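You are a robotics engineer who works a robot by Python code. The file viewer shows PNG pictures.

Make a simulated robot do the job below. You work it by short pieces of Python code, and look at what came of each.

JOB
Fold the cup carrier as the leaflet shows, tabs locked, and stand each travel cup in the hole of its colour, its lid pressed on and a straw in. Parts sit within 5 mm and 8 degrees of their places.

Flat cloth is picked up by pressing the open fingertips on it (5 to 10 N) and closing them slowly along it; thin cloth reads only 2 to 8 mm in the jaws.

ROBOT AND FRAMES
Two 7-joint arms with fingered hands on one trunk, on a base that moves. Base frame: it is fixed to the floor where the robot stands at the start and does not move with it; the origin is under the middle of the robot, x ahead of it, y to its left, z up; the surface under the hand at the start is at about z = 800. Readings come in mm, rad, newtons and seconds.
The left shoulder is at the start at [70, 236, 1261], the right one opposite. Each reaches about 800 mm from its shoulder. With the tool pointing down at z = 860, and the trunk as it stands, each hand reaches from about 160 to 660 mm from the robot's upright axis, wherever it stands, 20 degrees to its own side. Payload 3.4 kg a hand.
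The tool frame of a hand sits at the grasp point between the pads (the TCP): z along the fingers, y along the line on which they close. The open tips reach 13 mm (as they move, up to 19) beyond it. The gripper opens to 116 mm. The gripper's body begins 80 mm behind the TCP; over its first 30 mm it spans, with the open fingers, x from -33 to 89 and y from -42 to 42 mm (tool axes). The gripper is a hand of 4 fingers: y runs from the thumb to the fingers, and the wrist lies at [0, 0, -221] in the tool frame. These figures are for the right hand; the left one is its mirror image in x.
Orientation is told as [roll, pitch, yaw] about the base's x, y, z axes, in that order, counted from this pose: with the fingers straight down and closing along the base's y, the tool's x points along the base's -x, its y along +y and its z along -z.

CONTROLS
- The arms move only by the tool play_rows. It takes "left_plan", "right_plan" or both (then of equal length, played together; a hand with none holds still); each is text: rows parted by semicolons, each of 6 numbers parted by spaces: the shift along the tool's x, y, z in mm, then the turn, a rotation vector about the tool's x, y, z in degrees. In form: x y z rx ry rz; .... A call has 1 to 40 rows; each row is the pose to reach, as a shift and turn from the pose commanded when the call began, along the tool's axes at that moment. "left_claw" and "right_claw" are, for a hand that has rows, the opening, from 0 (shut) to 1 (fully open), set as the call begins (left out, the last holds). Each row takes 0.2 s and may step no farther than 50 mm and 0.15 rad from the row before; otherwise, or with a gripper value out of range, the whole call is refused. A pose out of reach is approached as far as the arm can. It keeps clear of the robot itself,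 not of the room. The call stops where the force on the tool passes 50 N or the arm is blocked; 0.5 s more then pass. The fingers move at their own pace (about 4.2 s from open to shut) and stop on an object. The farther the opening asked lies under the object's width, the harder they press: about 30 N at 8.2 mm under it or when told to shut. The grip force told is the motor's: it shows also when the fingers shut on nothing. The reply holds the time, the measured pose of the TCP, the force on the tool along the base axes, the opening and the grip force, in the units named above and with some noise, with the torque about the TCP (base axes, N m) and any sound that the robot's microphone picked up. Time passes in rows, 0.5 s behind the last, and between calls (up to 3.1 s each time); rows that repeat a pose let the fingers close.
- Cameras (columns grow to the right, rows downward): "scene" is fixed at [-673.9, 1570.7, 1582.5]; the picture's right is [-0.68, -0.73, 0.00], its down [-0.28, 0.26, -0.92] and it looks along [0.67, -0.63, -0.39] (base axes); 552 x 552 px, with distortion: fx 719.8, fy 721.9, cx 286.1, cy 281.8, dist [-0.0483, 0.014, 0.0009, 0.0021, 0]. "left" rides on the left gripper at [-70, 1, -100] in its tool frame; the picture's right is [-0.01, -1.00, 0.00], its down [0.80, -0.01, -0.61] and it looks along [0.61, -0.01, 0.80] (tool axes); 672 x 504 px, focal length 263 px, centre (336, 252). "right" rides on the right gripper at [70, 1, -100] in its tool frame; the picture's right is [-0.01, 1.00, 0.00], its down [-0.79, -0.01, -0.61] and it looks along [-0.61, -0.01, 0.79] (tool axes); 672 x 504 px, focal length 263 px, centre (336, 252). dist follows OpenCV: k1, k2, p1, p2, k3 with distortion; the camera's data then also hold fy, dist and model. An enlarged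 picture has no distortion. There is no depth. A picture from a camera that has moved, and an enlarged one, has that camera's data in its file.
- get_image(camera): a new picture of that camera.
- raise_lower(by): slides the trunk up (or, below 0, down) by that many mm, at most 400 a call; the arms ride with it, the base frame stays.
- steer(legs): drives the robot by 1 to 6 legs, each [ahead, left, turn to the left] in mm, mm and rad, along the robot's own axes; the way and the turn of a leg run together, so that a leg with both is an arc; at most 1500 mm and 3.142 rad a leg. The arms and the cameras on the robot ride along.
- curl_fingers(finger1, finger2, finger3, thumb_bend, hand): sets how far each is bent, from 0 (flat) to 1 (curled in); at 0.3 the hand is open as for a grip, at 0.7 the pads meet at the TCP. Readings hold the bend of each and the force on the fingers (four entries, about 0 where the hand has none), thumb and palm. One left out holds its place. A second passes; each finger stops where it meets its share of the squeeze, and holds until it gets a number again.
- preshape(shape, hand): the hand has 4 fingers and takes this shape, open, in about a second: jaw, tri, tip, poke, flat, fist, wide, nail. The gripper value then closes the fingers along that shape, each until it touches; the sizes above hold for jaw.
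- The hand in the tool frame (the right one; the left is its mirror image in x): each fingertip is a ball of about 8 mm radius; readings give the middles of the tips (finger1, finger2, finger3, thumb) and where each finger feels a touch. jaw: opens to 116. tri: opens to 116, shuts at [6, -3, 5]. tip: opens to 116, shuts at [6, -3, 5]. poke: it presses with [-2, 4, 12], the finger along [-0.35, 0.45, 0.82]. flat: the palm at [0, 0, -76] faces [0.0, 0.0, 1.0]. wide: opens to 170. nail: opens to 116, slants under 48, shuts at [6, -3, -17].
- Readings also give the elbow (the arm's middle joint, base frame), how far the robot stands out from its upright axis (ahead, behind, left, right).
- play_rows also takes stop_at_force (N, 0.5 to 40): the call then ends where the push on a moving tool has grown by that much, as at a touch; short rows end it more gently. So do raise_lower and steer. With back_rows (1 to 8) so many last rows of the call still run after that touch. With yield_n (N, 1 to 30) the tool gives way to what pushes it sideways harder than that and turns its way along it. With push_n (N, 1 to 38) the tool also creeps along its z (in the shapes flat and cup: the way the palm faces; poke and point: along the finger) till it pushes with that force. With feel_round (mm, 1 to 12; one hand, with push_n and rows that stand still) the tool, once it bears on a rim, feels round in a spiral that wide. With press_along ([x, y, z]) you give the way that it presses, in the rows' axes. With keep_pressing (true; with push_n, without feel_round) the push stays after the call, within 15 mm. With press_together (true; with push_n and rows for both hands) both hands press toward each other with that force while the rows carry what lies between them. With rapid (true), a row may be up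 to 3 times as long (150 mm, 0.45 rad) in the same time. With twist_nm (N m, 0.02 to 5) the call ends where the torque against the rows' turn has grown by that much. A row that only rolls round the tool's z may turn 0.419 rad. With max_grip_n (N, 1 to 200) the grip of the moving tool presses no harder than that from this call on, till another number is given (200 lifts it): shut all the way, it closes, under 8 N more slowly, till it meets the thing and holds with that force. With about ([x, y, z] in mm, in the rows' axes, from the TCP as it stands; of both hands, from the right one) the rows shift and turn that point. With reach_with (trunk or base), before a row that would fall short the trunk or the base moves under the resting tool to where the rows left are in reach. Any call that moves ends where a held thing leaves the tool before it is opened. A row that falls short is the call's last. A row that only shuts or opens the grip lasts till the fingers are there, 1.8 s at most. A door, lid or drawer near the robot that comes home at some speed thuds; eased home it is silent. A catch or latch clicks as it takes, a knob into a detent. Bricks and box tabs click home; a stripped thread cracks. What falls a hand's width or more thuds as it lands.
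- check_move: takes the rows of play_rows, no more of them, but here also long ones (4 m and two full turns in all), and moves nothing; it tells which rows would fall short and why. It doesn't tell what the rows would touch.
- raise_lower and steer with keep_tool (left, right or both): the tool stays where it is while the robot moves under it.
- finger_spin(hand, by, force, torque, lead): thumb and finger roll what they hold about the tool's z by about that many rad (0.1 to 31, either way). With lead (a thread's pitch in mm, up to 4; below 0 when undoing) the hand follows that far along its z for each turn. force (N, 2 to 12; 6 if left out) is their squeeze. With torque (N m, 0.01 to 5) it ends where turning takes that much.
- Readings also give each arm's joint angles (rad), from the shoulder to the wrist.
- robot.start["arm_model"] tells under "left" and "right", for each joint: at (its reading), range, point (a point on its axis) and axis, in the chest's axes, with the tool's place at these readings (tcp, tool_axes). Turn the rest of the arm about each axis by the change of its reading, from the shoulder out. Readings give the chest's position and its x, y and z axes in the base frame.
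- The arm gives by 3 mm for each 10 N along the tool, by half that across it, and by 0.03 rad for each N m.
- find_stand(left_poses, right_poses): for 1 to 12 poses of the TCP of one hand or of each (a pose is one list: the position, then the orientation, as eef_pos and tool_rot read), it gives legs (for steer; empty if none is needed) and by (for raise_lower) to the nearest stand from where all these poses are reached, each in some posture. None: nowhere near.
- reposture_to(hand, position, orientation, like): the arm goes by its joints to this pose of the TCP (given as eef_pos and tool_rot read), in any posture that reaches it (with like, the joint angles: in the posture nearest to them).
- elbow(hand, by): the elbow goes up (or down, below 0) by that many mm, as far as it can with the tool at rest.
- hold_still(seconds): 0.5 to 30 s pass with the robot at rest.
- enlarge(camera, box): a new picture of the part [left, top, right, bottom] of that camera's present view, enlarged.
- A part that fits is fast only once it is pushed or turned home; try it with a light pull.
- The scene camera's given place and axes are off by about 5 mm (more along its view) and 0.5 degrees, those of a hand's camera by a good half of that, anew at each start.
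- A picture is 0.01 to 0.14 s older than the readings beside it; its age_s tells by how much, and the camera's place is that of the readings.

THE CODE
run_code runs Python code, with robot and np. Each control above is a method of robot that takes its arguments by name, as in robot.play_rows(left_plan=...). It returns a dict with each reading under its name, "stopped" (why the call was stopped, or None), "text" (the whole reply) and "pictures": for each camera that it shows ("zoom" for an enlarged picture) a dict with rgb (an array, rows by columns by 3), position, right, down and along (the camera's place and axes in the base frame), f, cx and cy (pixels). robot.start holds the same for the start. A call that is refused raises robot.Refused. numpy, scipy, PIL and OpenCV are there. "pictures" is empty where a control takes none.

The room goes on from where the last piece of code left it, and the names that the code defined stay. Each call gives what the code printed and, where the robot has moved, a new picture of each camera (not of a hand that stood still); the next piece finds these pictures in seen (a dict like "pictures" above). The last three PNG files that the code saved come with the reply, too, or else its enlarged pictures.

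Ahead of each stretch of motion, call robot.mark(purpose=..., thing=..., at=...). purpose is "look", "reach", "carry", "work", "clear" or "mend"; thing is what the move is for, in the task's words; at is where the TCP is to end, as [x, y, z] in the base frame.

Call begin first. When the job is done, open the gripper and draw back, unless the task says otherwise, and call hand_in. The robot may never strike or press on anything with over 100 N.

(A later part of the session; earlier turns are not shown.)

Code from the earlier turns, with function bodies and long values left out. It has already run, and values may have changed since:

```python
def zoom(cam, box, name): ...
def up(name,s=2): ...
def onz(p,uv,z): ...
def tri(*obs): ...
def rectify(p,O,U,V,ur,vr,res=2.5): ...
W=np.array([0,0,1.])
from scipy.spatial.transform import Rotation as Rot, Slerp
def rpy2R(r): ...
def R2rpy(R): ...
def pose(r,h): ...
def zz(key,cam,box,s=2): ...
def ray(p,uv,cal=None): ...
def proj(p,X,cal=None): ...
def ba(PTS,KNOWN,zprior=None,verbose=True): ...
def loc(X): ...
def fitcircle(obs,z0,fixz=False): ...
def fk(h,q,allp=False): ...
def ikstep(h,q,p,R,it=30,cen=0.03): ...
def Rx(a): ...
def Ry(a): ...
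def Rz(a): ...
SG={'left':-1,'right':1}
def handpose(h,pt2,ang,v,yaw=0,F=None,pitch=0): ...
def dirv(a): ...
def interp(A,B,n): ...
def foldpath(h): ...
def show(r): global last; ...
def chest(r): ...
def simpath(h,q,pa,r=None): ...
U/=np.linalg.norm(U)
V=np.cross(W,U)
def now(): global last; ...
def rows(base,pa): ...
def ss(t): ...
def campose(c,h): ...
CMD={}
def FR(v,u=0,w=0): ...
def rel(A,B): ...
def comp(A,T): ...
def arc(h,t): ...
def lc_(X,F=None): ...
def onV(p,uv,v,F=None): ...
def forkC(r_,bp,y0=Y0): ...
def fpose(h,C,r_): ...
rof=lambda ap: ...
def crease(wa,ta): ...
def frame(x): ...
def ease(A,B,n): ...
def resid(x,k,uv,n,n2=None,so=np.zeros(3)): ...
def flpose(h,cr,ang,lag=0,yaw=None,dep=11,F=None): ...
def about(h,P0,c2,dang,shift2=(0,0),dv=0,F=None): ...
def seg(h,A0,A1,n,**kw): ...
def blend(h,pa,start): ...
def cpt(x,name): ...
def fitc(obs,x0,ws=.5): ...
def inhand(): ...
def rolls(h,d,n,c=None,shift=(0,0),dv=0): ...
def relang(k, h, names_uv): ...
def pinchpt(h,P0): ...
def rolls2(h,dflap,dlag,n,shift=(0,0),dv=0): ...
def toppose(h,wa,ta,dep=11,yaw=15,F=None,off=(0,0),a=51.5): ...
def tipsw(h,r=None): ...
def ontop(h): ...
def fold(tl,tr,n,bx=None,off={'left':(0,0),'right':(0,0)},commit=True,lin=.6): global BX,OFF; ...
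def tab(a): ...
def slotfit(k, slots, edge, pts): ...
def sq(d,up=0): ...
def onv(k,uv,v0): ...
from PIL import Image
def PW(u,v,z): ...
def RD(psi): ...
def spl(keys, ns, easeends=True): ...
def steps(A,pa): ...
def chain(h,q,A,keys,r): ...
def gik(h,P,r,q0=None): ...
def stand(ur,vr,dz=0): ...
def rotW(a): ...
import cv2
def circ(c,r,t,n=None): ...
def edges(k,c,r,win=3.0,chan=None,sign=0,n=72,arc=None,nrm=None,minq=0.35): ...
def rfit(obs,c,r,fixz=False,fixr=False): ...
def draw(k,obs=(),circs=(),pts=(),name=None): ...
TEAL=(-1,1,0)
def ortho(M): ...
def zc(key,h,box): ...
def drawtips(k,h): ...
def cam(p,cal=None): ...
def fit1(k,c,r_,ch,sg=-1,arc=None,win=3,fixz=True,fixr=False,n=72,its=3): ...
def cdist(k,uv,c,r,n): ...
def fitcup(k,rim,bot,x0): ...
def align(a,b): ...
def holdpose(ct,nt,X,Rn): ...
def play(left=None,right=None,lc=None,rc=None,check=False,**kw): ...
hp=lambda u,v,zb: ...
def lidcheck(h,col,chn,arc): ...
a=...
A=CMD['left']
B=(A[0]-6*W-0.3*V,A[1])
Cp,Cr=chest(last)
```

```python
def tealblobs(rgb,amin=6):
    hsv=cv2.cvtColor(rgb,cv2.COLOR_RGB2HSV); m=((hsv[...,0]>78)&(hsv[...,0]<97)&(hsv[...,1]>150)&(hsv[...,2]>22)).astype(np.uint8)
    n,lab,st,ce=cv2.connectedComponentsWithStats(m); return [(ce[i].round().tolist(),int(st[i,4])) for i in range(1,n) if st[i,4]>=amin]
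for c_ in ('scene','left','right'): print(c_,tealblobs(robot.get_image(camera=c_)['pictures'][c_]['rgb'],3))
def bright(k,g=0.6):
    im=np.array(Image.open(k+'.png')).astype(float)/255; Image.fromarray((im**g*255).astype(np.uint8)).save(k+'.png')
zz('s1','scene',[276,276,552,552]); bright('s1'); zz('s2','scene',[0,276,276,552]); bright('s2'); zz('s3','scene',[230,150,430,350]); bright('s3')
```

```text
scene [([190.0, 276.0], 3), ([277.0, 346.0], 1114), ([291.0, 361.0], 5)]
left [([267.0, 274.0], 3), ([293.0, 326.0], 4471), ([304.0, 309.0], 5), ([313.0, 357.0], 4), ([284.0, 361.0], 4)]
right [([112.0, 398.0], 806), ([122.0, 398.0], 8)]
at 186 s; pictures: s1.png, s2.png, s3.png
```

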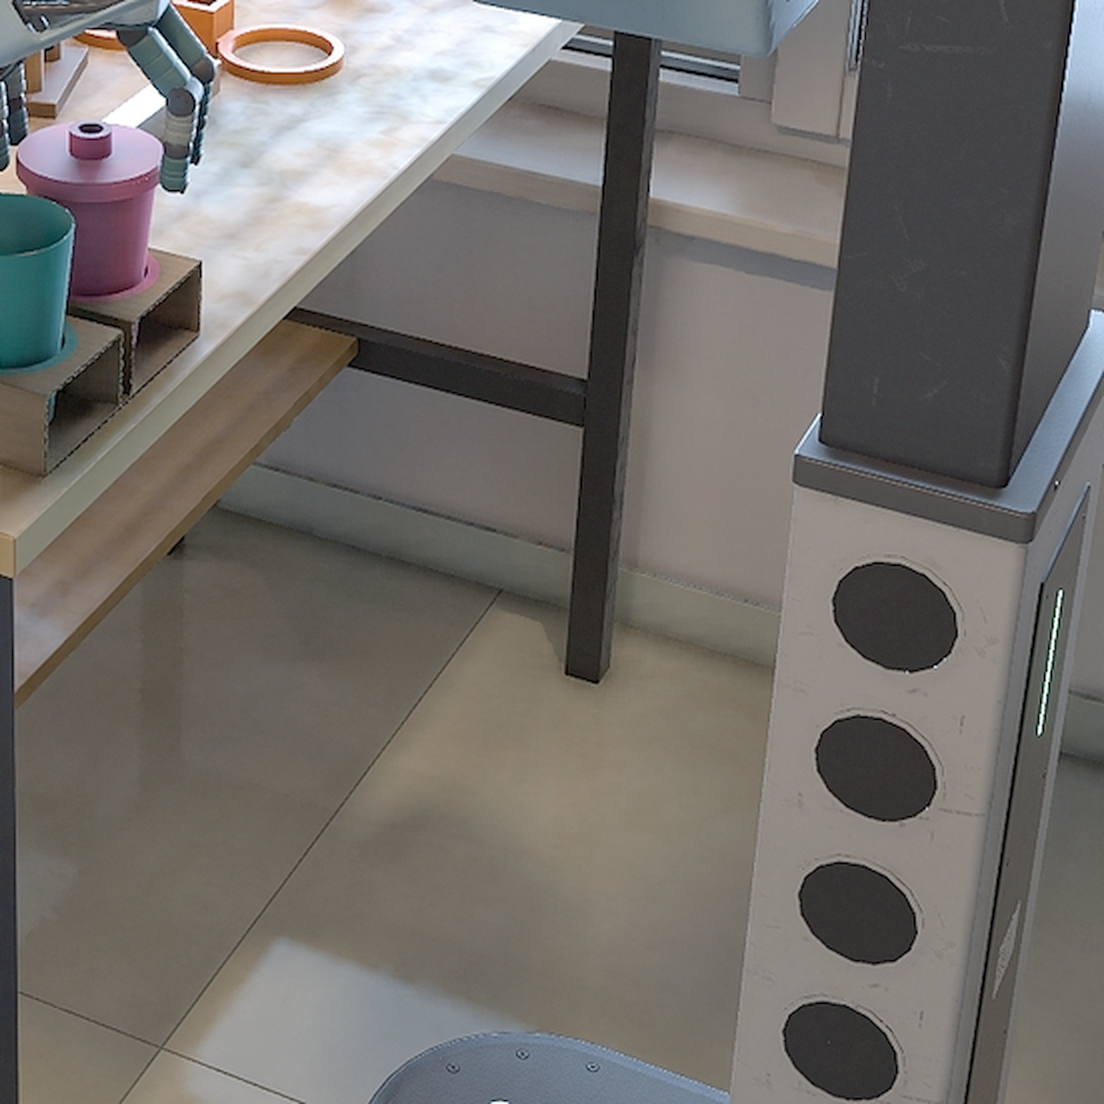

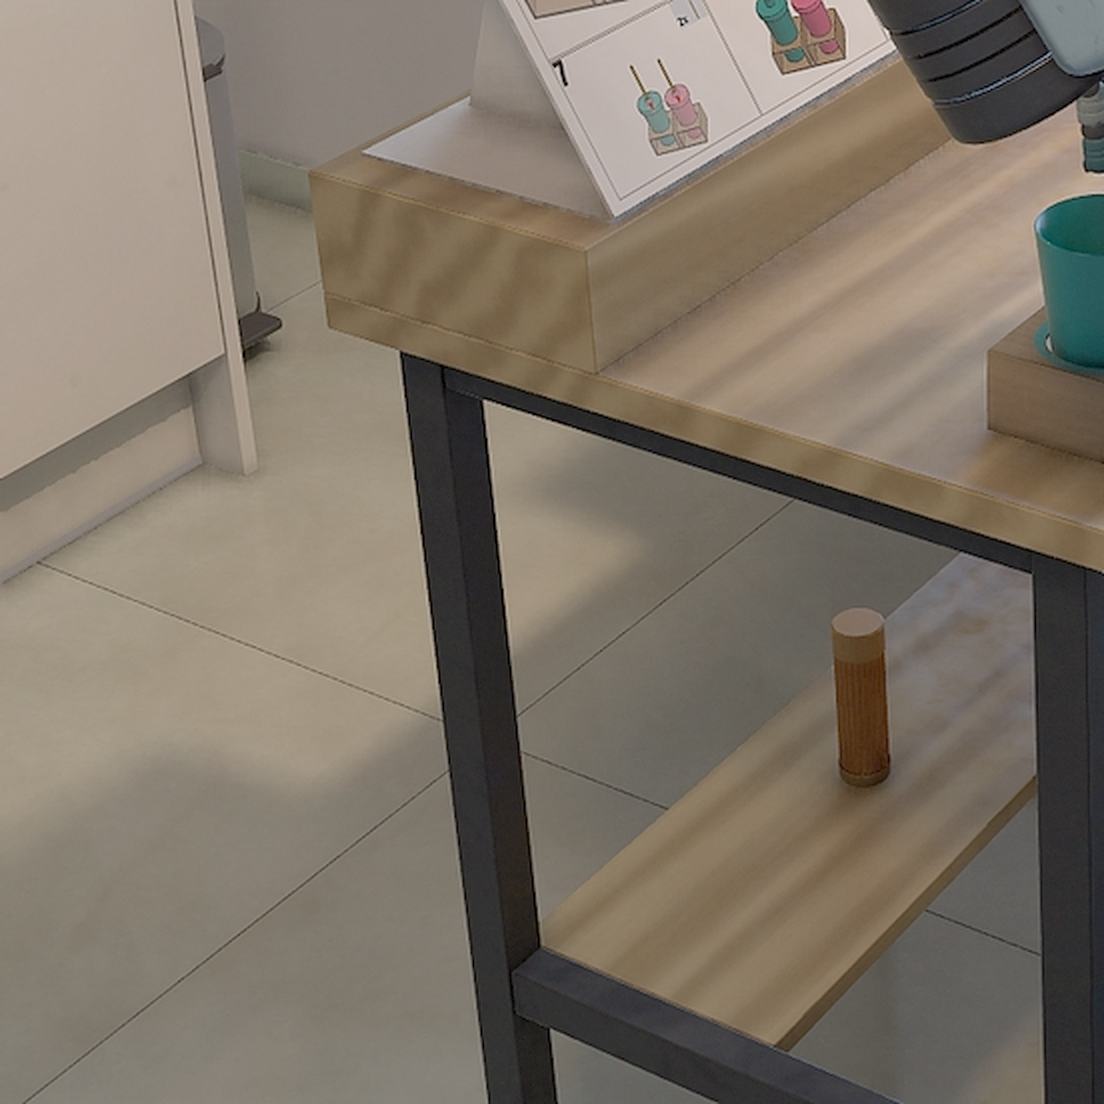

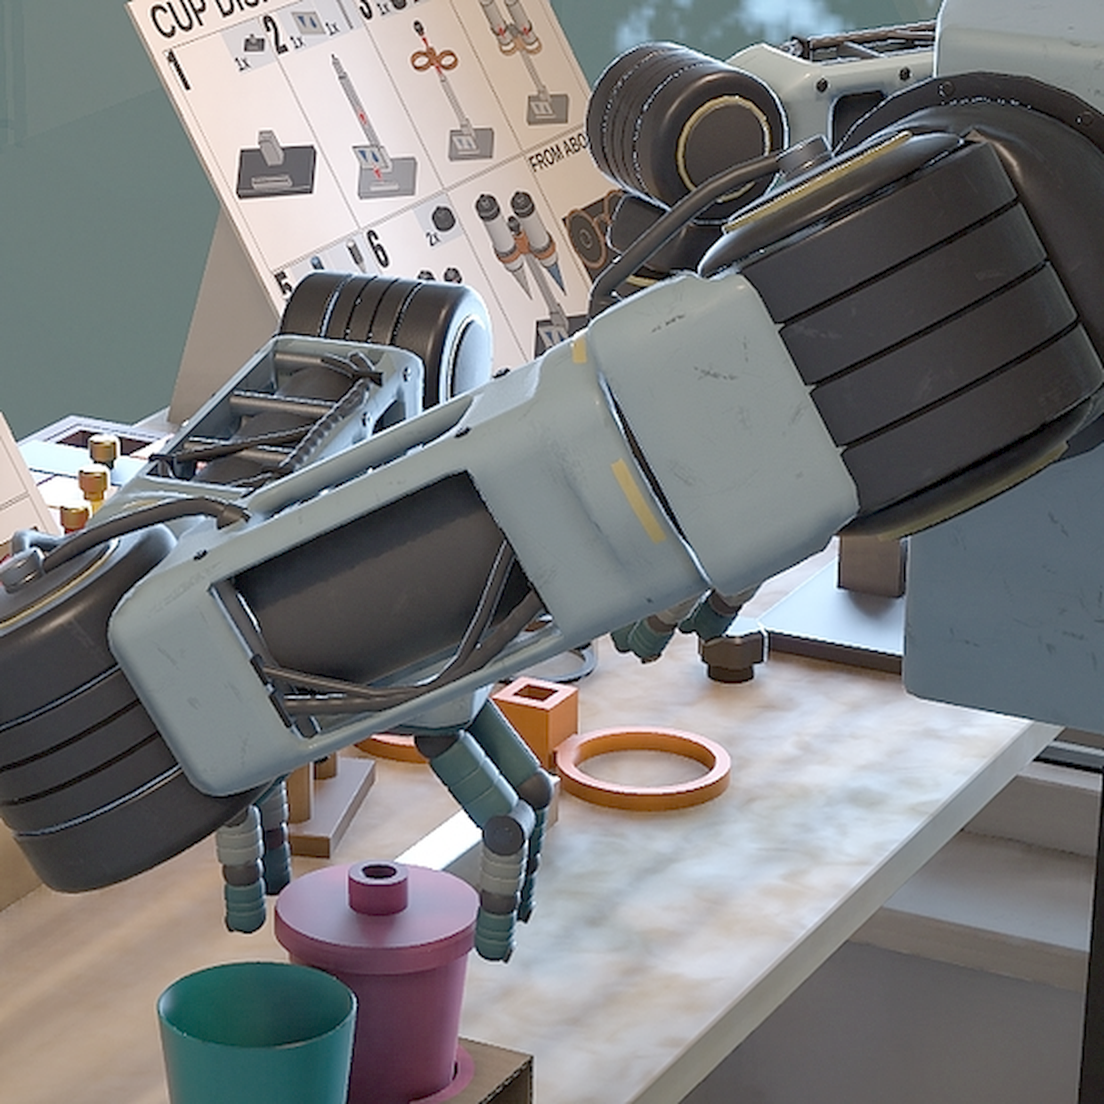

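```python
def rotA(ax,a): return Rot.from_rotvec(np.radians(a)*np.array(ax)).as_matrix()
CMD['right']=pose(last,'right')
AL=CMD['left']; AR=CMD['right']
GRk=(PW(600,-240,950),rotA(U,-25)@RD(10))
PR=ease(AR,GRk,14)
PL=spl([AL,(AL[0]+38*W,AL[1]),(PW(-130,-70,975),RD(-72)),(PW(-340,-170,930),RD(-65))],[3,5,6])
print(steps(AL,PL),steps(AR,PR), GRk[1][:,2]@V)
for h,P in (('left',PL),('right',PR)):
    Q,E=simpath(h,last[h+'_joint angles'],P); print(np.c_[Q,E][1::4])
chk=play(PL,PR,check=True)
```

```text
(np.float64(52.07823515898443), np.float64(0.02744922677373974)) (np.float64(39.218035203010174), np.float64(0.11098994479589942)) -0.42261826174069933
[[ 1.05  0.34 -1.34  1.87  1.11 -1.75  1.7   0.  ]
 [ 1.02  0.66 -1.27  2.17  1.19 -1.76  1.69  0.  ]
 [ 0.78  1.5  -1.12  2.51  1.26 -1.42  1.41  0.02]
 [ 0.58  2.06 -1.28  2.49  1.31 -0.86  1.03  0.  ]]
[[ 0.83  1.28 -1.07  2.24  1.3  -1.55 -1.74  0.  ]
 [ 0.67  1.69 -1.03  2.28  1.47 -1.41 -1.7   0.  ]
 [ 0.56  2.01 -1.17  2.1   1.66 -1.27 -1.8   0.  ]
 [ 0.53  2.05 -1.26  1.91  1.74 -1.26 -1.86  0.  ]]
left hand would fall short: row 10, 11, 12, 13, 14 (row 10: joint 4 at its end (1 is at the shoulder); short by 18.0 mm and 0.017 rad; another posture of the arm reaches the last pose; with reach_with the robot looks for a place from which the rows are in reach)
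left fingertips at the last pose, as now bent (base frame): [[158.0, 905.0, 923.0], [132.0, 933.0, 923.0], [57.0, 867.0, 923.0], [83.0, 839.0, 924.0]]
right fingertips at the last pose, as now bent (base frame): [[288.0, -40.0, 954.0], [319.0, -23.0, 938.0], [324.0, -34.0, 937.0], [295.0, -50.0, 954.0]]
at 186 s; pictures: scene
```

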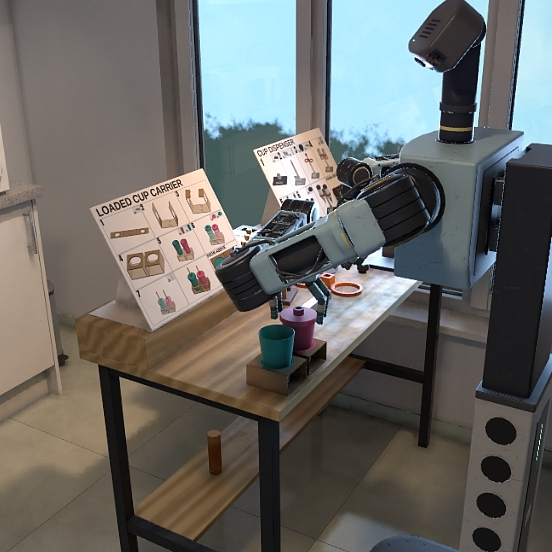

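```python
PR=ease(AR,GRk,16)
PL=spl([AL,(AL[0]+38*W,AL[1]),(PW(-130,-30,975),RD(-72)),(PW(-380,-120,930),RD(-65))],[3,6,7])
print(steps(AL,PL))
chk=play(PL,PR,check=True)
if 'every row is in reach' in chk['text']:
    robot.mark(purpose='mend',thing='teal lid',at=[float(x) for x in GRk[0]])
    r=play(PL,PR,rc=100)
    for c_ in ('scene','left','right'): print(c_,tealblobs(robot.get_image(camera=c_)['pictures'][c_]['rgb'],3))
    zz('s1','scene',[0,0,552,552]); zc('r1','right',[0,0,672,504]); zc('l1','left',[0,0,672,504])
```

```text
(np.float64(51.413214475027885), np.float64(0.023378782927493586))
every row is in reach
left fingertips at the last pose, as now bent (base frame): [[194.0, 958.0, 923.0], [169.0, 986.0, 923.0], [94.0, 920.0, 923.0], [119.0, 891.0, 924.0]]
right fingertips at the last pose, as now bent (base frame): [[288.0, -40.0, 954.0], [319.0, -23.0, 938.0], [324.0, -34.0, 937.0], [295.0, -50.0, 954.0]]
Traceback (most recent call last):
  File "code128", line 7, in <module>
    r=play(PL,PR,rc=100)
  File "code107", line 4, in play
    old=dict(CMD); r=_play(left,right,lc,rc,check,base=CMD,**kw)
                     ~~~~~^^^^^^^^^^^^^^^^^^^^^^^^^^^^^^^^^^^^^^
  File "code20", line 21, in play
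    r=robot.play_rows(**a,**kw); show(r)
Refused: row 12 steps farther than a row can; nothing moved
at 186 s; pictures: scene
```

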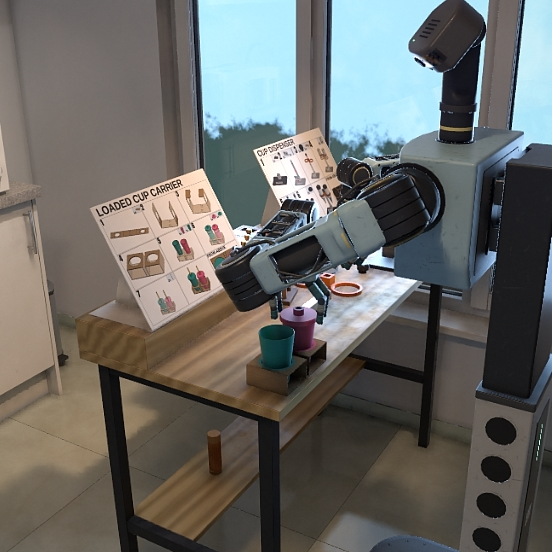

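```python
PR=ease(AR,GRk,17)
PL=spl([AL,(AL[0]+38*W,AL[1]),(PW(-130,-30,975),RD(-72)),(PW(-380,-120,930),RD(-65))],[3,6,8])
r=play(PL,PR,rc=100)
for c_ in ('scene','left','right'): print(c_,tealblobs(robot.get_image(camera=c_)['pictures'][c_]['rgb'],3))
zz('s1','scene',[0,0,552,552]); zc('r1','right',[0,0,672,504]); zc('l1','left',[0,0,672,504])
```

```text
t 191.2 stopped None base [1.8, 456.5, 0.282] chest [5.2, 455.1, 1259.6]
left uvw [-381.07 -120.52  126.6 ] F [0.03 0.1  0.  ] M [-0.02 -0.   -0.04] w 83.7 g 0.1 [0.1, 0.0, 0.0, 0.0, 0.0, 0.1] q [0.759, 1.932, -1.318, 2.276, 1.428, -1.005, 0.866]
right uvw [ 599.59 -241.32  148.9 ] F [ 0.07  0.6  -0.1 ] M [-0.03 -0.02 -0.01] w 100.3 g 0.1 [0.0, 0.0, 0.0, 0.0, 0.0, 0.0] q [0.691, 2.032, -1.363, 1.913, 1.689, -1.321, -1.857]
left joints allow a turn about the tool's z of [3.84, -2.094]
right joints allow a turn about the tool's z of [4.887, -1.047]
left err [-1.07 -0.52 -0.7 ] [0.   0.13 0.11]
right err [-0.41 -1.32  1.6 ] [ 0.1  -0.13 -0.14]
scene [([218.0, 261.0], 3), ([222.0, 262.0], 5), ([190.0, 276.0], 3), ([277.0, 347.0], 1059)]
left [([447.0, 350.0], 3)]
right [([362.0, 184.0], 225)]
r1 reading-cmd [-1.05 -1.7  -1.44] [ 0.04 -0.15 -0.18] sub [-0.  0.  0.]
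l1 reading-cmd [-0.07 -0.88 -2.1 ] [0.06 0.2  0.13] sub [ 0. -0.  0.]
at 191 s; pictures: scene, right, left, s1.png, r1.png, l1.png
```

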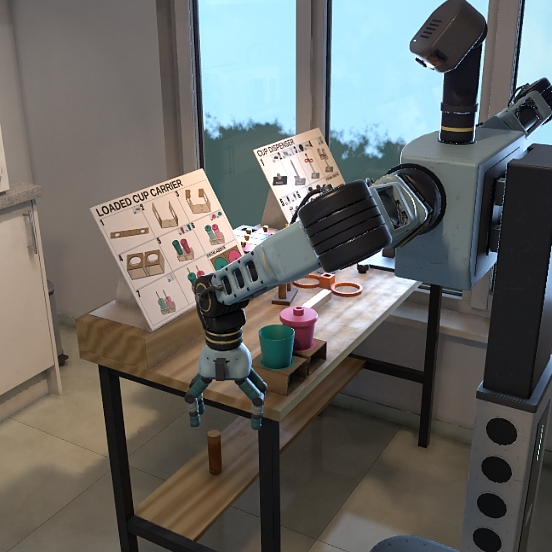

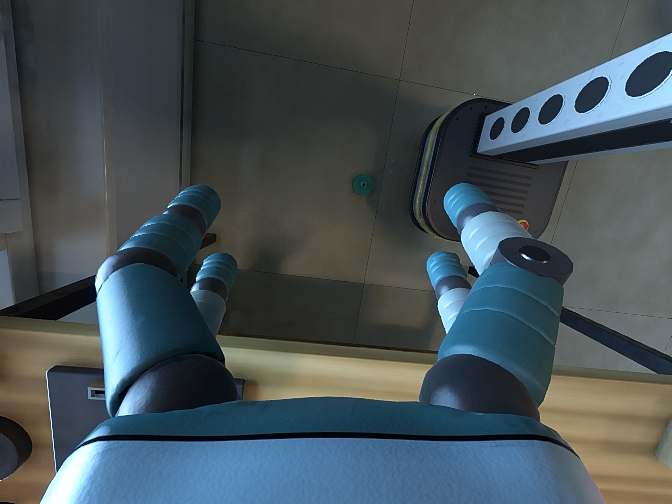

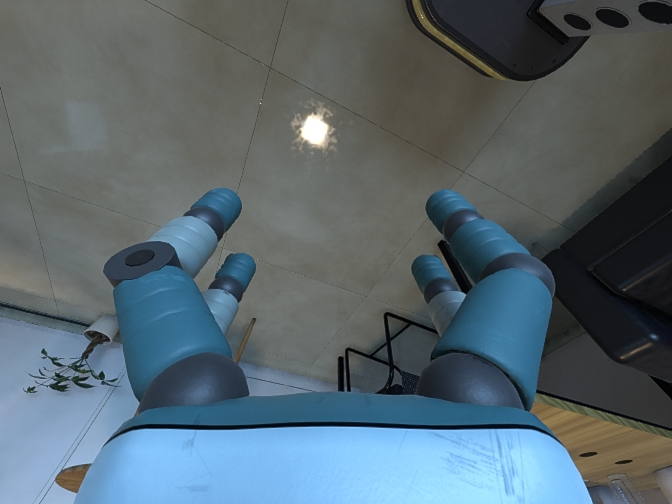

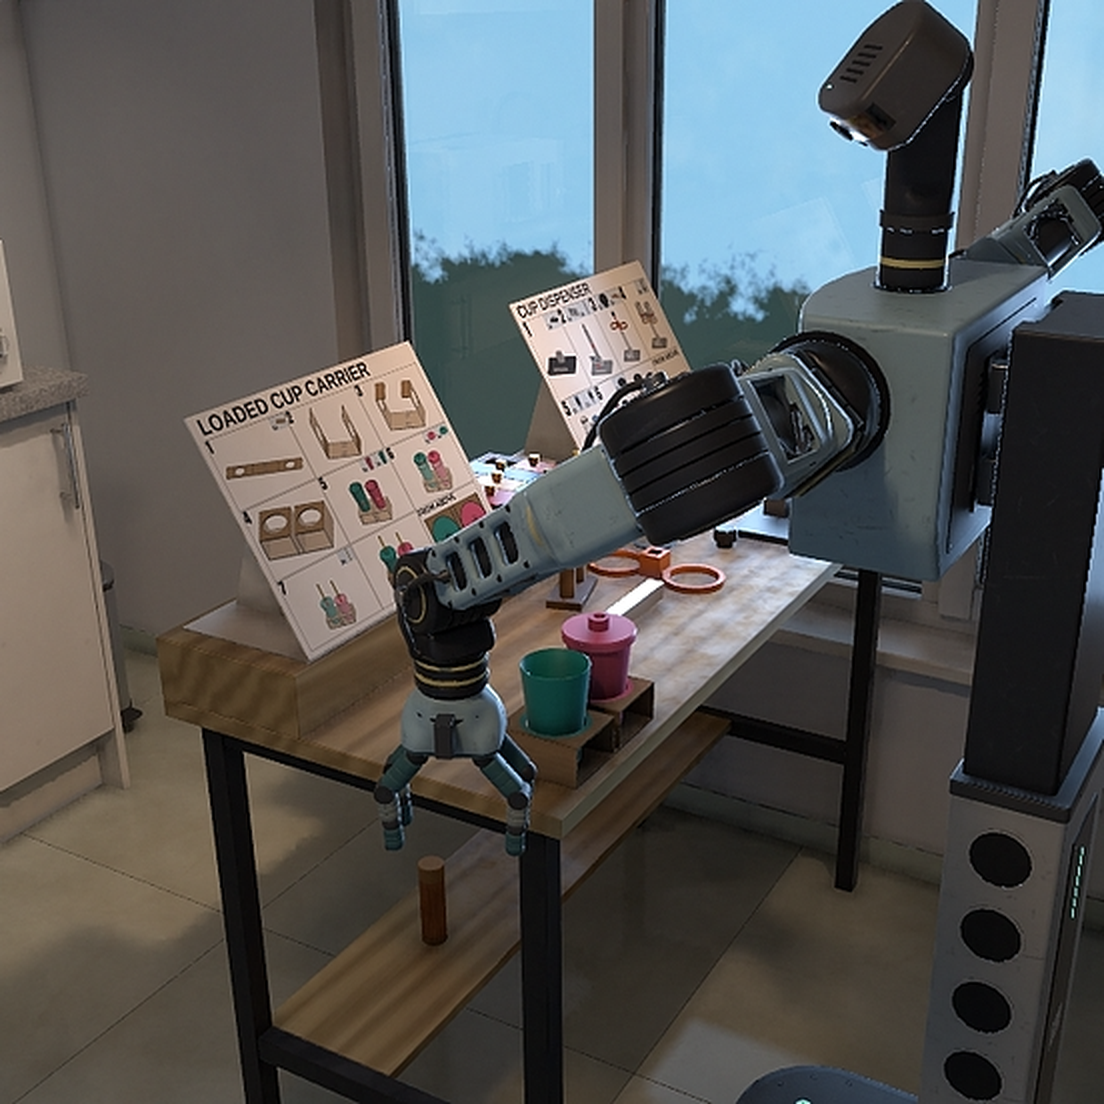

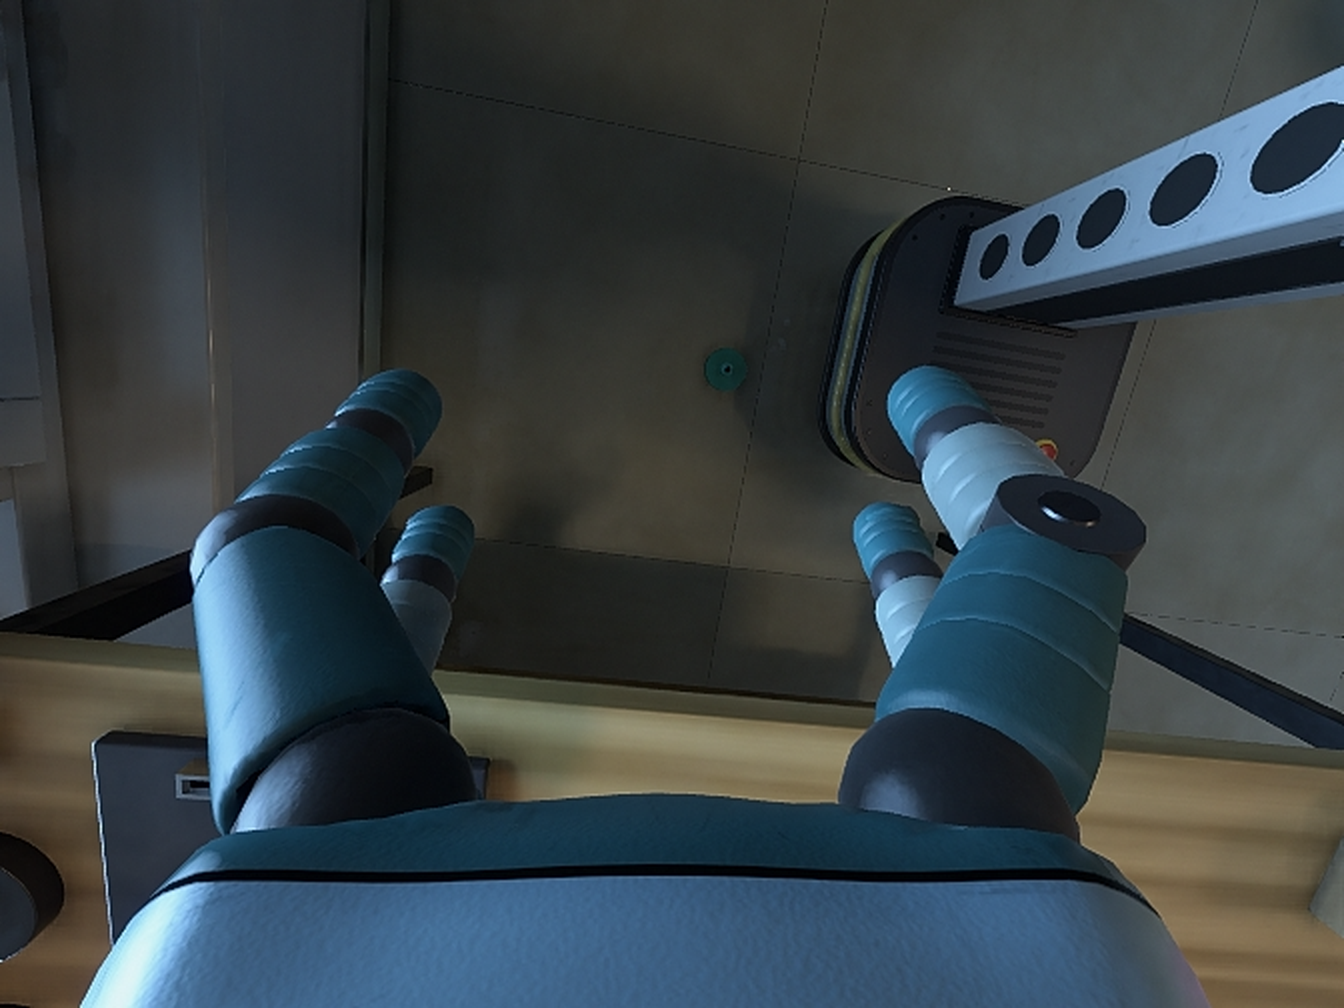

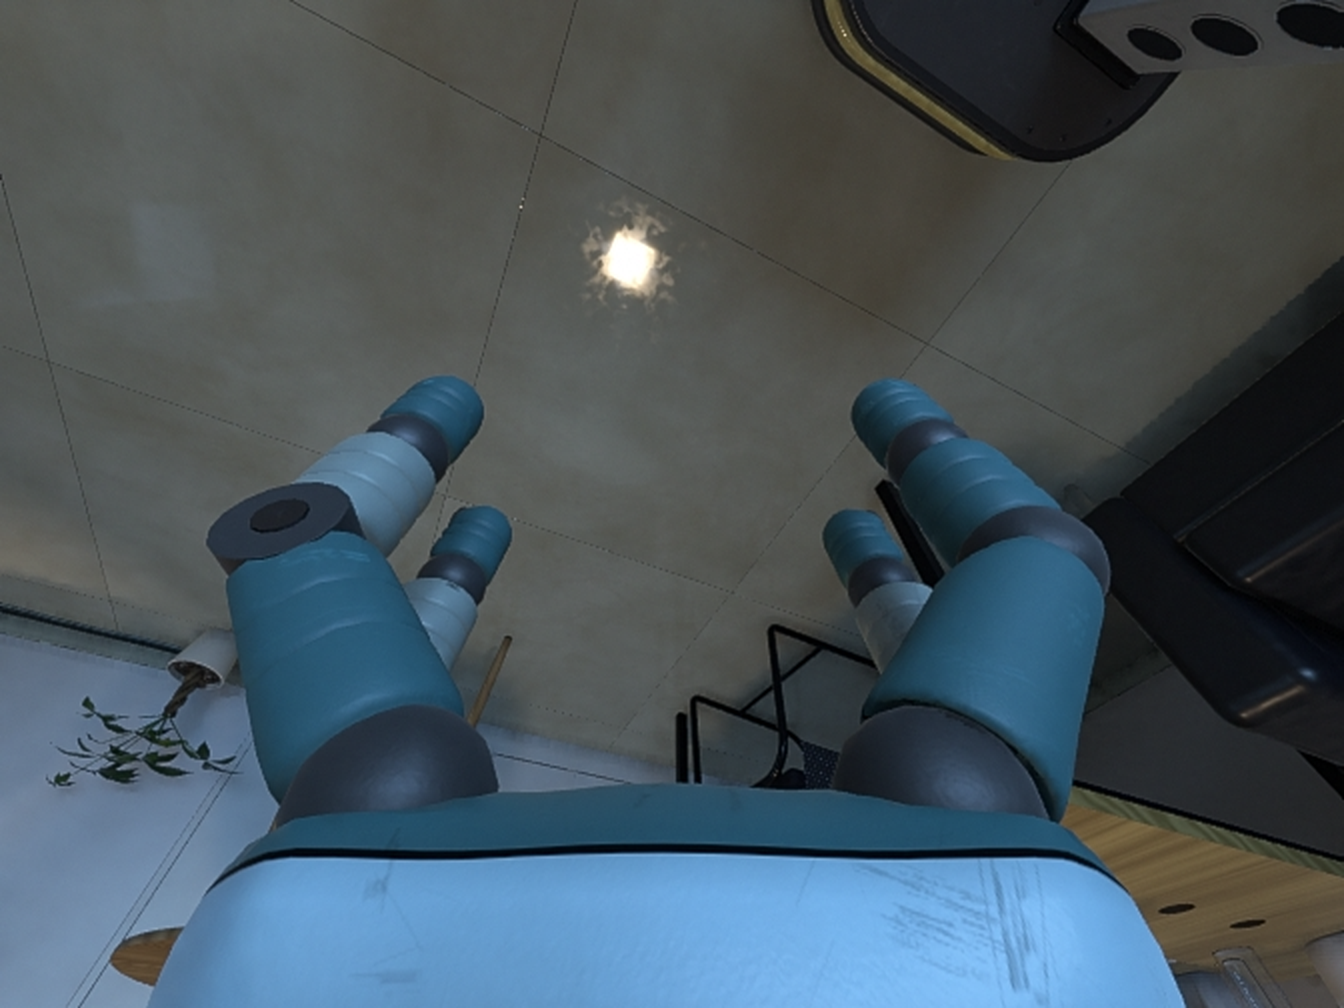

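```python
zc('rF1','right',[322,154,402,214]); bright('rF1')
X=onz('r1',(726,369),8); print(X,loc(X))
print('wall',loc(onz('r1',(385,300),0)),'base side',loc(onz('r1',(823,380),30)))
Cp,Cr=chest(last)
for h in SG:
    pt=Cp+fk(h,last[h+'_joint angles'],True)[3]@Cr.T; print(h,'elbow',loc(pt[3]),'wrist',loc(pt[5]))
for dz in (-600,-680,-740):
    r2={'chest position':Cp+dz*W,'chest axes':last['chest axes']}
    for psi in (10,-20):
        A=(CMD['right'][0]+dz*W,CMD['right'][1]); P=interp(A,(np.r_[X[:2],13],RD(psi)),14)
        Q,E=simpath('right',last['right_joint angles'],P,r2); pt=Cp+dz*W+fk('right',Q[-1],True)[3]@Cr.T
        print(dz,psi,Q[-1],E.max().round(4),loc(pt[3]))
```

```text
rF1 reading-cmd [-1.05 -1.7  -1.44] [ 0.04 -0.15 -0.18] sub [-0.  0.  0.]
[182.83 101.4    8.  ] [ 433.25 -322.   -794.7 ]
wall [1084.46 -343.14 -802.7 ] base side [ 242.65 -330.71 -772.7 ]
left elbow [-455.67 -366.83  514.25] wrist [-376.93 -123.33  348.66]
right elbow [ 539.67 -383.77  534.19] wrist [ 601.78 -150.38  348.25]
-600 10 [-0.01  1.17 -1.55  1.56  0.04 -0.39 -0.22] 0.0 [ 522.64 -327.18 -276.91]
-600 -20 [-0.04  1.17 -1.51  1.56  0.05 -0.39  0.28] 0.0 [ 522.59 -329.89 -276.96]
-680 10 [ 0.19  1.44 -1.76  1.93  0.   -0.49 -0.16] 0.0 [ 549.83 -320.06 -286.64]
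-680 -20 [ 0.22  1.44 -1.79  1.93  0.   -0.49  0.37] 0.0 [ 549.81 -319.06 -286.64]
-740 10 [ 0.37  1.66 -1.91  2.16  0.06 -0.51 -0.26] 0.0 [ 557.06 -334.56 -290.02]
-740 -20 [ 0.44  1.66 -1.98  2.16  0.07 -0.51  0.25] 0.0 [ 556.99 -336.44 -290.08]
at 191 s; pictures: rF1.png
```

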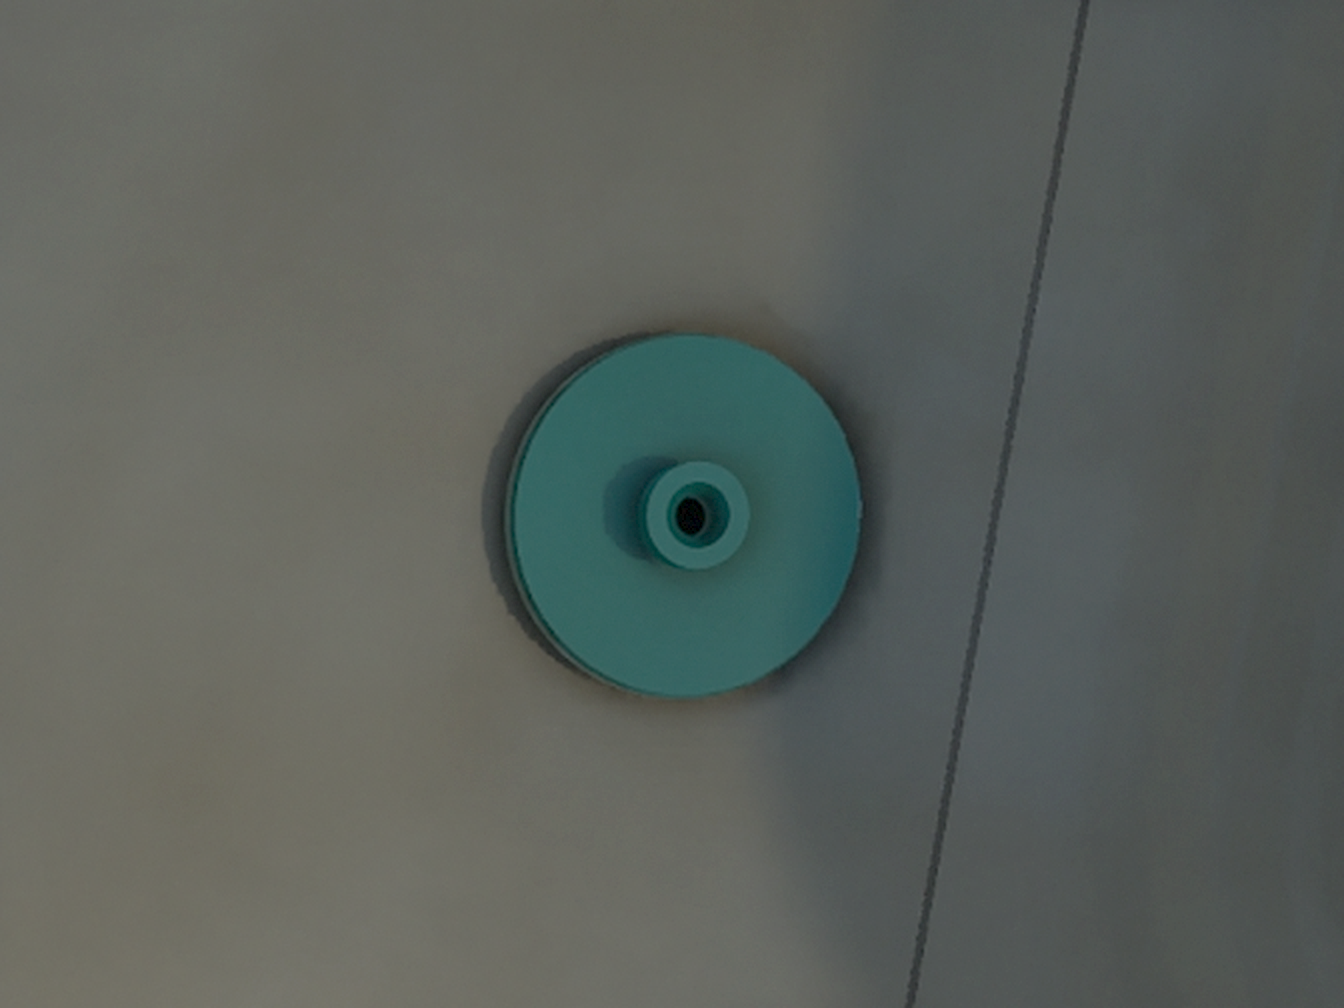

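```python
LF=onz('rF1',(688,515),11); print(loc(LF))
G=(np.r_[LF[:2],695],RD(10)); PR=ease(CMD['right'],G,11); print(steps(CMD['right'],PR))
chk=play(right=PR,check=True)
assert 'every row is in reach' in chk['text']
robot.mark(purpose='mend',thing='teal lid',at=[float(LF[0]),float(LF[1]),13.0])
r=play(right=PR,rc=96)
print(loc(r['right_elbow']),loc(r['left_elbow']),r['stands out'])
def trunk(by,**kw):
    z0=last['trunk travel left (down, up)'][1]; r=robot.raise_lower(by=by,**kw); show(r)
    dz=by if r['stopped'] is None else z0-r['trunk travel left (down, up)'][1]
    for h in SG: CMD[h]=(CMD[h][0]+dz*W,CMD[h][1]); print(h,'err',loc(pose(r,h)[0])-loc(CMD[h][0]))
    return r
if r['stopped'] is None and loc(r['right_elbow'])[1]<-200:
    r=trunk(-400)
    if r['stopped'] is None: r=trunk(-200)
zc('r1','right',[166,40,506,295])
```

```text
[ 433.84 -321.2  -791.7 ]
(np.float64(42.83675280750425), np.float64(0.059335949401009266))
every row is in reach
right fingertips at the last pose, as now bent (base frame): [[140.0, 143.0, 690.0], [174.0, 160.0, 690.0], [226.0, 57.0, 691.0], [193.0, 40.0, 690.0]]
t 194.6 stopped None base [1.8, 456.5, 0.282] chest [4.8, 455.4, 1259.6]
left uvw [-380.97 -120.55  126.4 ] F [-0.05  0.54  0.8 ] M [ 0.01  0.01 -0.02] w 83.7 g 0.0 [0.0, 0.1, 0.1, 0.0, 0.1, 0.0] q [0.759, 1.93, -1.318, 2.276, 1.428, -1.005, 0.866]
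right uvw [ 435.14 -321.65 -108.1 ] F [-0.48  0.14 -0.3 ] M [0.   0.   0.03] w 95.4 g 0.0 [0.0, 0.0, 0.0, 0.0, 0.1, 0.0] q [0.463, 1.435, -2.066, 1.922, -0.066, -0.476, -0.056]
right joints allow a turn about the tool's z of [3.142, -3.142]
right err [ 1.3  -0.45 -0.4 ] [ 0.14 -0.15  0.06]
[ 547.05 -308.34  395.6 ] [-457.86 -363.1   515.5 ] [346.0, 263.0, 564.0, 568.0]
t 199.9 stopped None base [1.8, 456.5, 0.282] chest [3.9, 454.8, 861.3]
left uvw [-381.22 -120.68 -272.3 ] F [-1.26 -0.04  0.9 ] M [-0.    0.03 -0.01] w 83.7 g 0.0 [0.1, 0.0, 0.1, 0.0, 0.0, 0.0] q [0.766, 1.93, -1.326, 2.276, 1.426, -1.007, 0.864]
right uvw [ 434.65 -323.28 -507.6 ] F [-0.92  0.06 -0.5 ] M [-0.02  0.01 -0.01] w 95.4 g 0.1 [0.1, 0.1, 0.0, 0.1, 0.1, 0.0] q [0.529, 1.429, -2.138, 1.922, -0.077, -0.476, -0.035]
left err [-1.22 -0.68  0.4 ]
right err [ 0.81 -2.08  0.1 ]
t 202.9 stopped None base [1.8, 456.5, 0.282] chest [5.0, 455.7, 660.9]
left uvw [-380.64 -120.12 -473.2 ] F [-0.27  0.5   0.4 ] M [-0.03 -0.   -0.03] w 83.7 g 0.1 [0.0, 0.0, 0.1, 0.0, 0.0, 0.0] q [0.771, 1.932, -1.326, 2.279, 1.426, -1.011, 0.866]
right uvw [ 434.53 -322.3  -708.1 ] F [0.83 0.69 0.1 ] M [-0.02 -0.04 -0.01] w 95.4 g 0.1 [0.0, 0.1, 0.1, 0.0, 0.0, 0.1] q [0.531, 1.431, -2.14, 1.922, -0.08, -0.476, -0.031]
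left err [-0.64 -0.12 -0.5 ]
right err [ 0.69 -1.1  -0.4 ]
r1 reading-cmd [ 2.99 -2.23 -0.5 ] [ 0.1  -0.12  0.11] sub [-0. -0. -0.]
at 203 s; pictures: scene, right, left, r1.png
```

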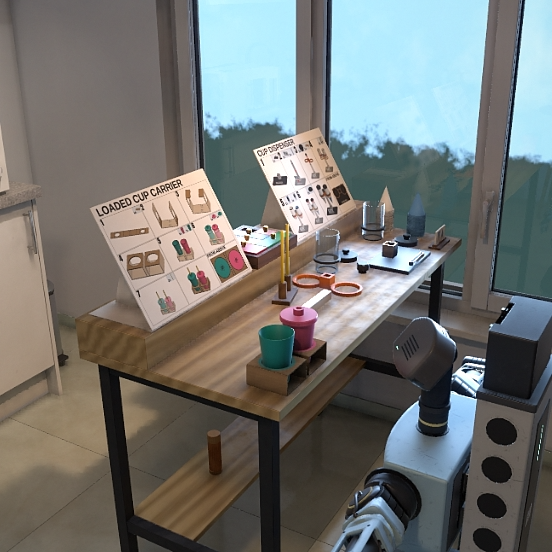

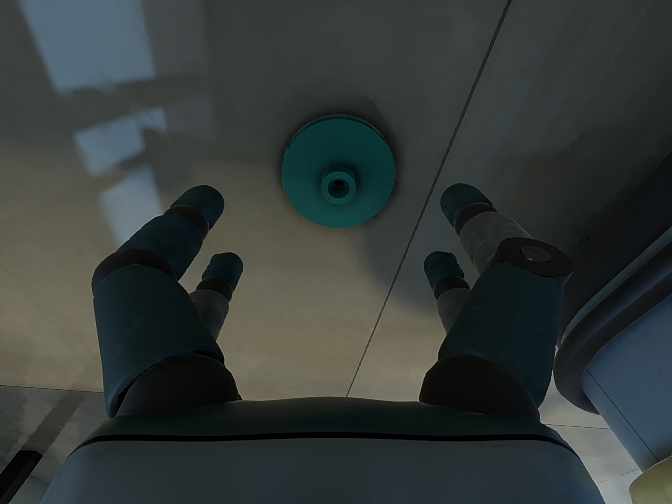

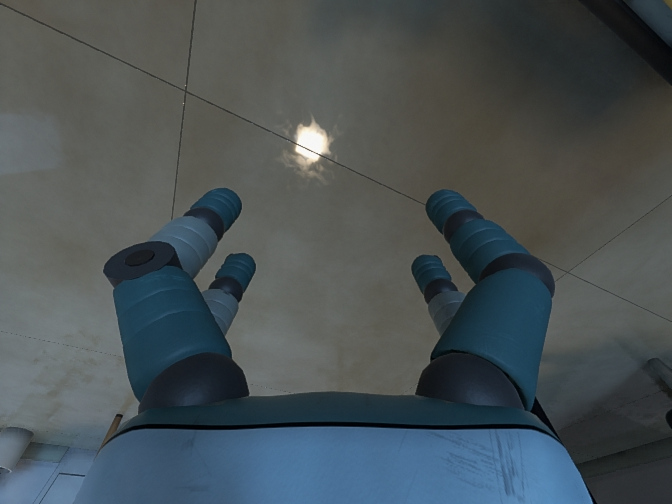

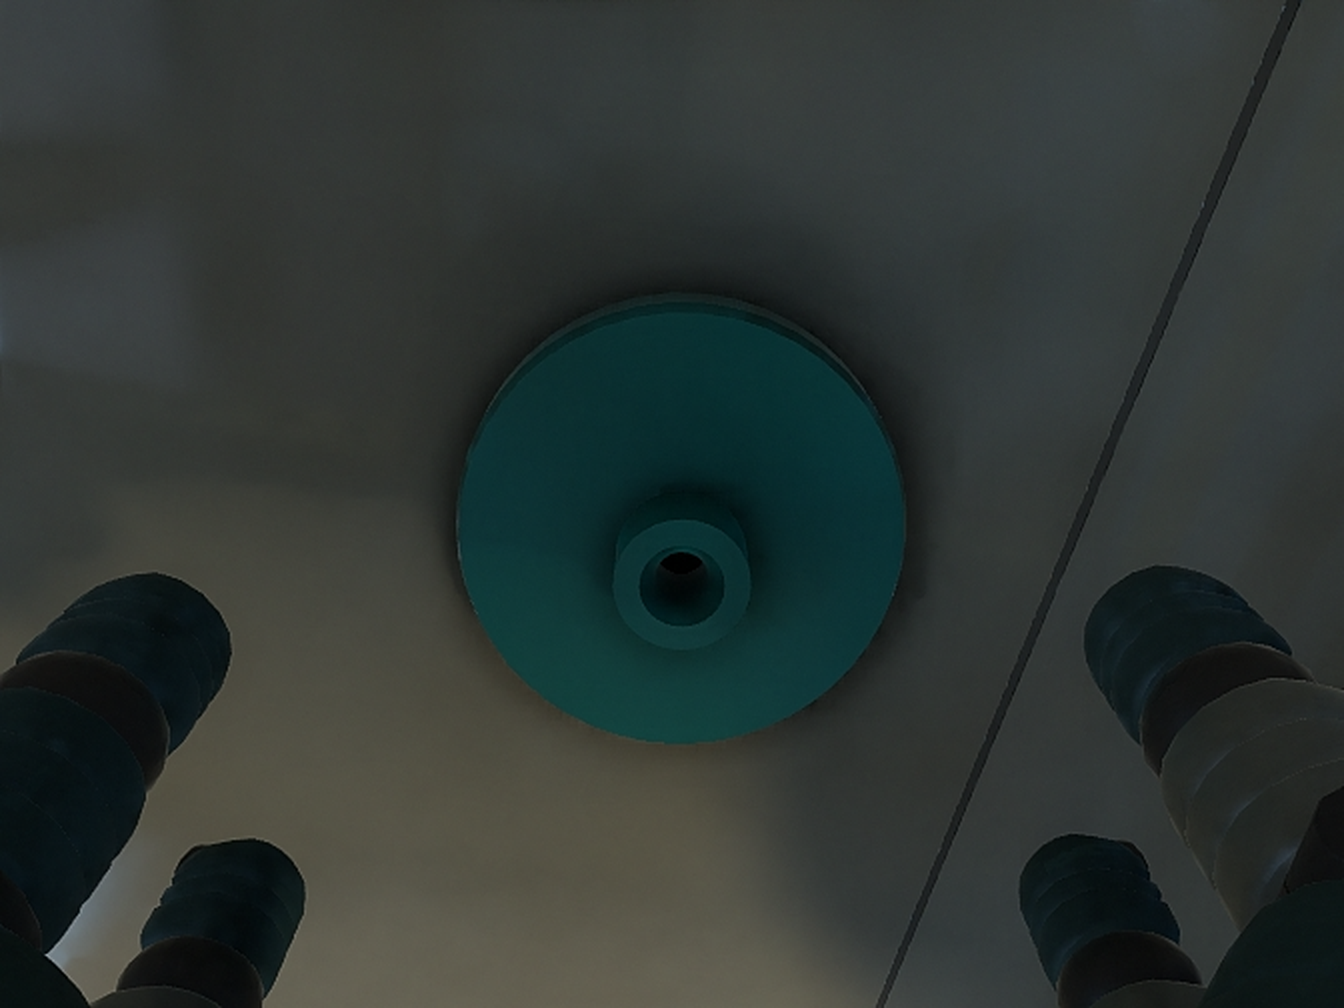

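```python
zz('sStraw','scene',[245,220,335,310]); zz('sCups2','scene',[240,290,340,400])
cr,rr_,ob=fit1('r1',np.r_[LF[:2],11],41,TEAL,arc=(20,180),win=6,fixr=True,fixz=False)
cs2,rs2,ob2=fit1('r1',cr+13.7*W,7.4,(1,1,1),sg=1,win=1.5)
G=(np.r_[0.5*(cr[:2]+cs2[:2]),24],RD(10))
r=play(right=ease(CMD['right'],G,6),rc=88)
if r['stopped'] is None and 'right_touch' not in r:
    r=play(right=interp(G,(G[0]-15*W,G[1]),6),stop_at_force=3)
zc('r1','right',[166,110,506,365]); bright('r1')
cr,rr_,ob=fit1('r1',CMD['right'][0]-2*W,41,TEAL,arc=(40,160),win=3,fixr=True); print(CMD['right'][1].T@(cr-CMD['right'][0]))
```

```text
r1 [ 429.61 -317.93 -792.23] z 10.47 r 41.0 e 0.046 72
r1 [ 429.55 -317.73 -778.53] z 24.17 r 7.45 e 0.05 68
t 204.5 stopped None base [1.8, 456.5, 0.282] chest [5.1, 455.8, 660.8]
left uvw [-380.07 -121.02 -471.9 ] F [-0.31 -0.33  0.  ] M [ 0.03  0.02 -0.01] w 83.7 g 0.0 [0.0, 0.1, 0.0, 0.1, 0.1, 0.1] q [0.771, 1.93, -1.328, 2.278, 1.424, -1.011, 0.867]
right uvw [ 434.4  -319.56 -779.3 ] F [-0.19  0.06 -0.2 ] M [ 0.01 -0.01 -0.05] w 89.0 g 0.0 [0.0, 0.0, 0.0, 0.1, 0.0, 0.0] q [0.4, 1.164, -2.066, 1.602, -0.155, -0.412, 0.154]
right joints allow a turn about the tool's z of [5.585, -3.491]
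right err [ 4.82 -1.72 -0.6 ] [ 0.14 -0.15  0.06]
t 206.3 stopped stopped in row 6 (right hand): the force on the tool changed by as much as was asked; the commanded pose now lies on the row's line, as far along as the tool got base [1.8, 456.5, 0.282] chest [5.0, 455.8, 660.7]
left uvw [-379.98 -121.05 -472.1 ] F [-0.02  0.63  0.  ] M [ 0.02 -0.01  0.  ] w 83.7 g 0.1 [0.0, 0.0, 0.1, 0.1, 0.0, 0.0] q [0.771, 1.93, -1.328, 2.278, 1.424, -1.011, 0.867]
right uvw [ 432.73 -319.58 -790.4 ] F [-0.06 -0.19  0.1 ] M [-0.01 -0.02  0.02] w 86.0 g 0.1 [0.4, 0.2, 0.0, 0.0, 0.0, 0.0] q [0.377, 1.126, -2.051, 1.546, -0.161, -0.396, 0.171]
right_touch [[18.4, 54.0, 12.1], None, None, None]
right joints allow a turn about the tool's z of [5.585, -3.665]
stopped in row 6 (right hand) the force on the tool changed by as much as was asked; the commanded pose now lies on the row's line, as far along as the tool got
right err [ 3.14 -1.75  3.3 ] [ 0.03 -0.17  0.06]
r1 reading-cmd [ 2.82 -2.93 -1.71] [-0.01 -0.19  0.09] sub [-0. -0.  0.]
r1 [ 428.96 -318.27 -792.39] z 10.31 r 41.0 e 0.047 72
[0.33 0.69 2.  ]
at 206 s; pictures: scene, right, sStraw.png, sCups2.png, r1.png
```

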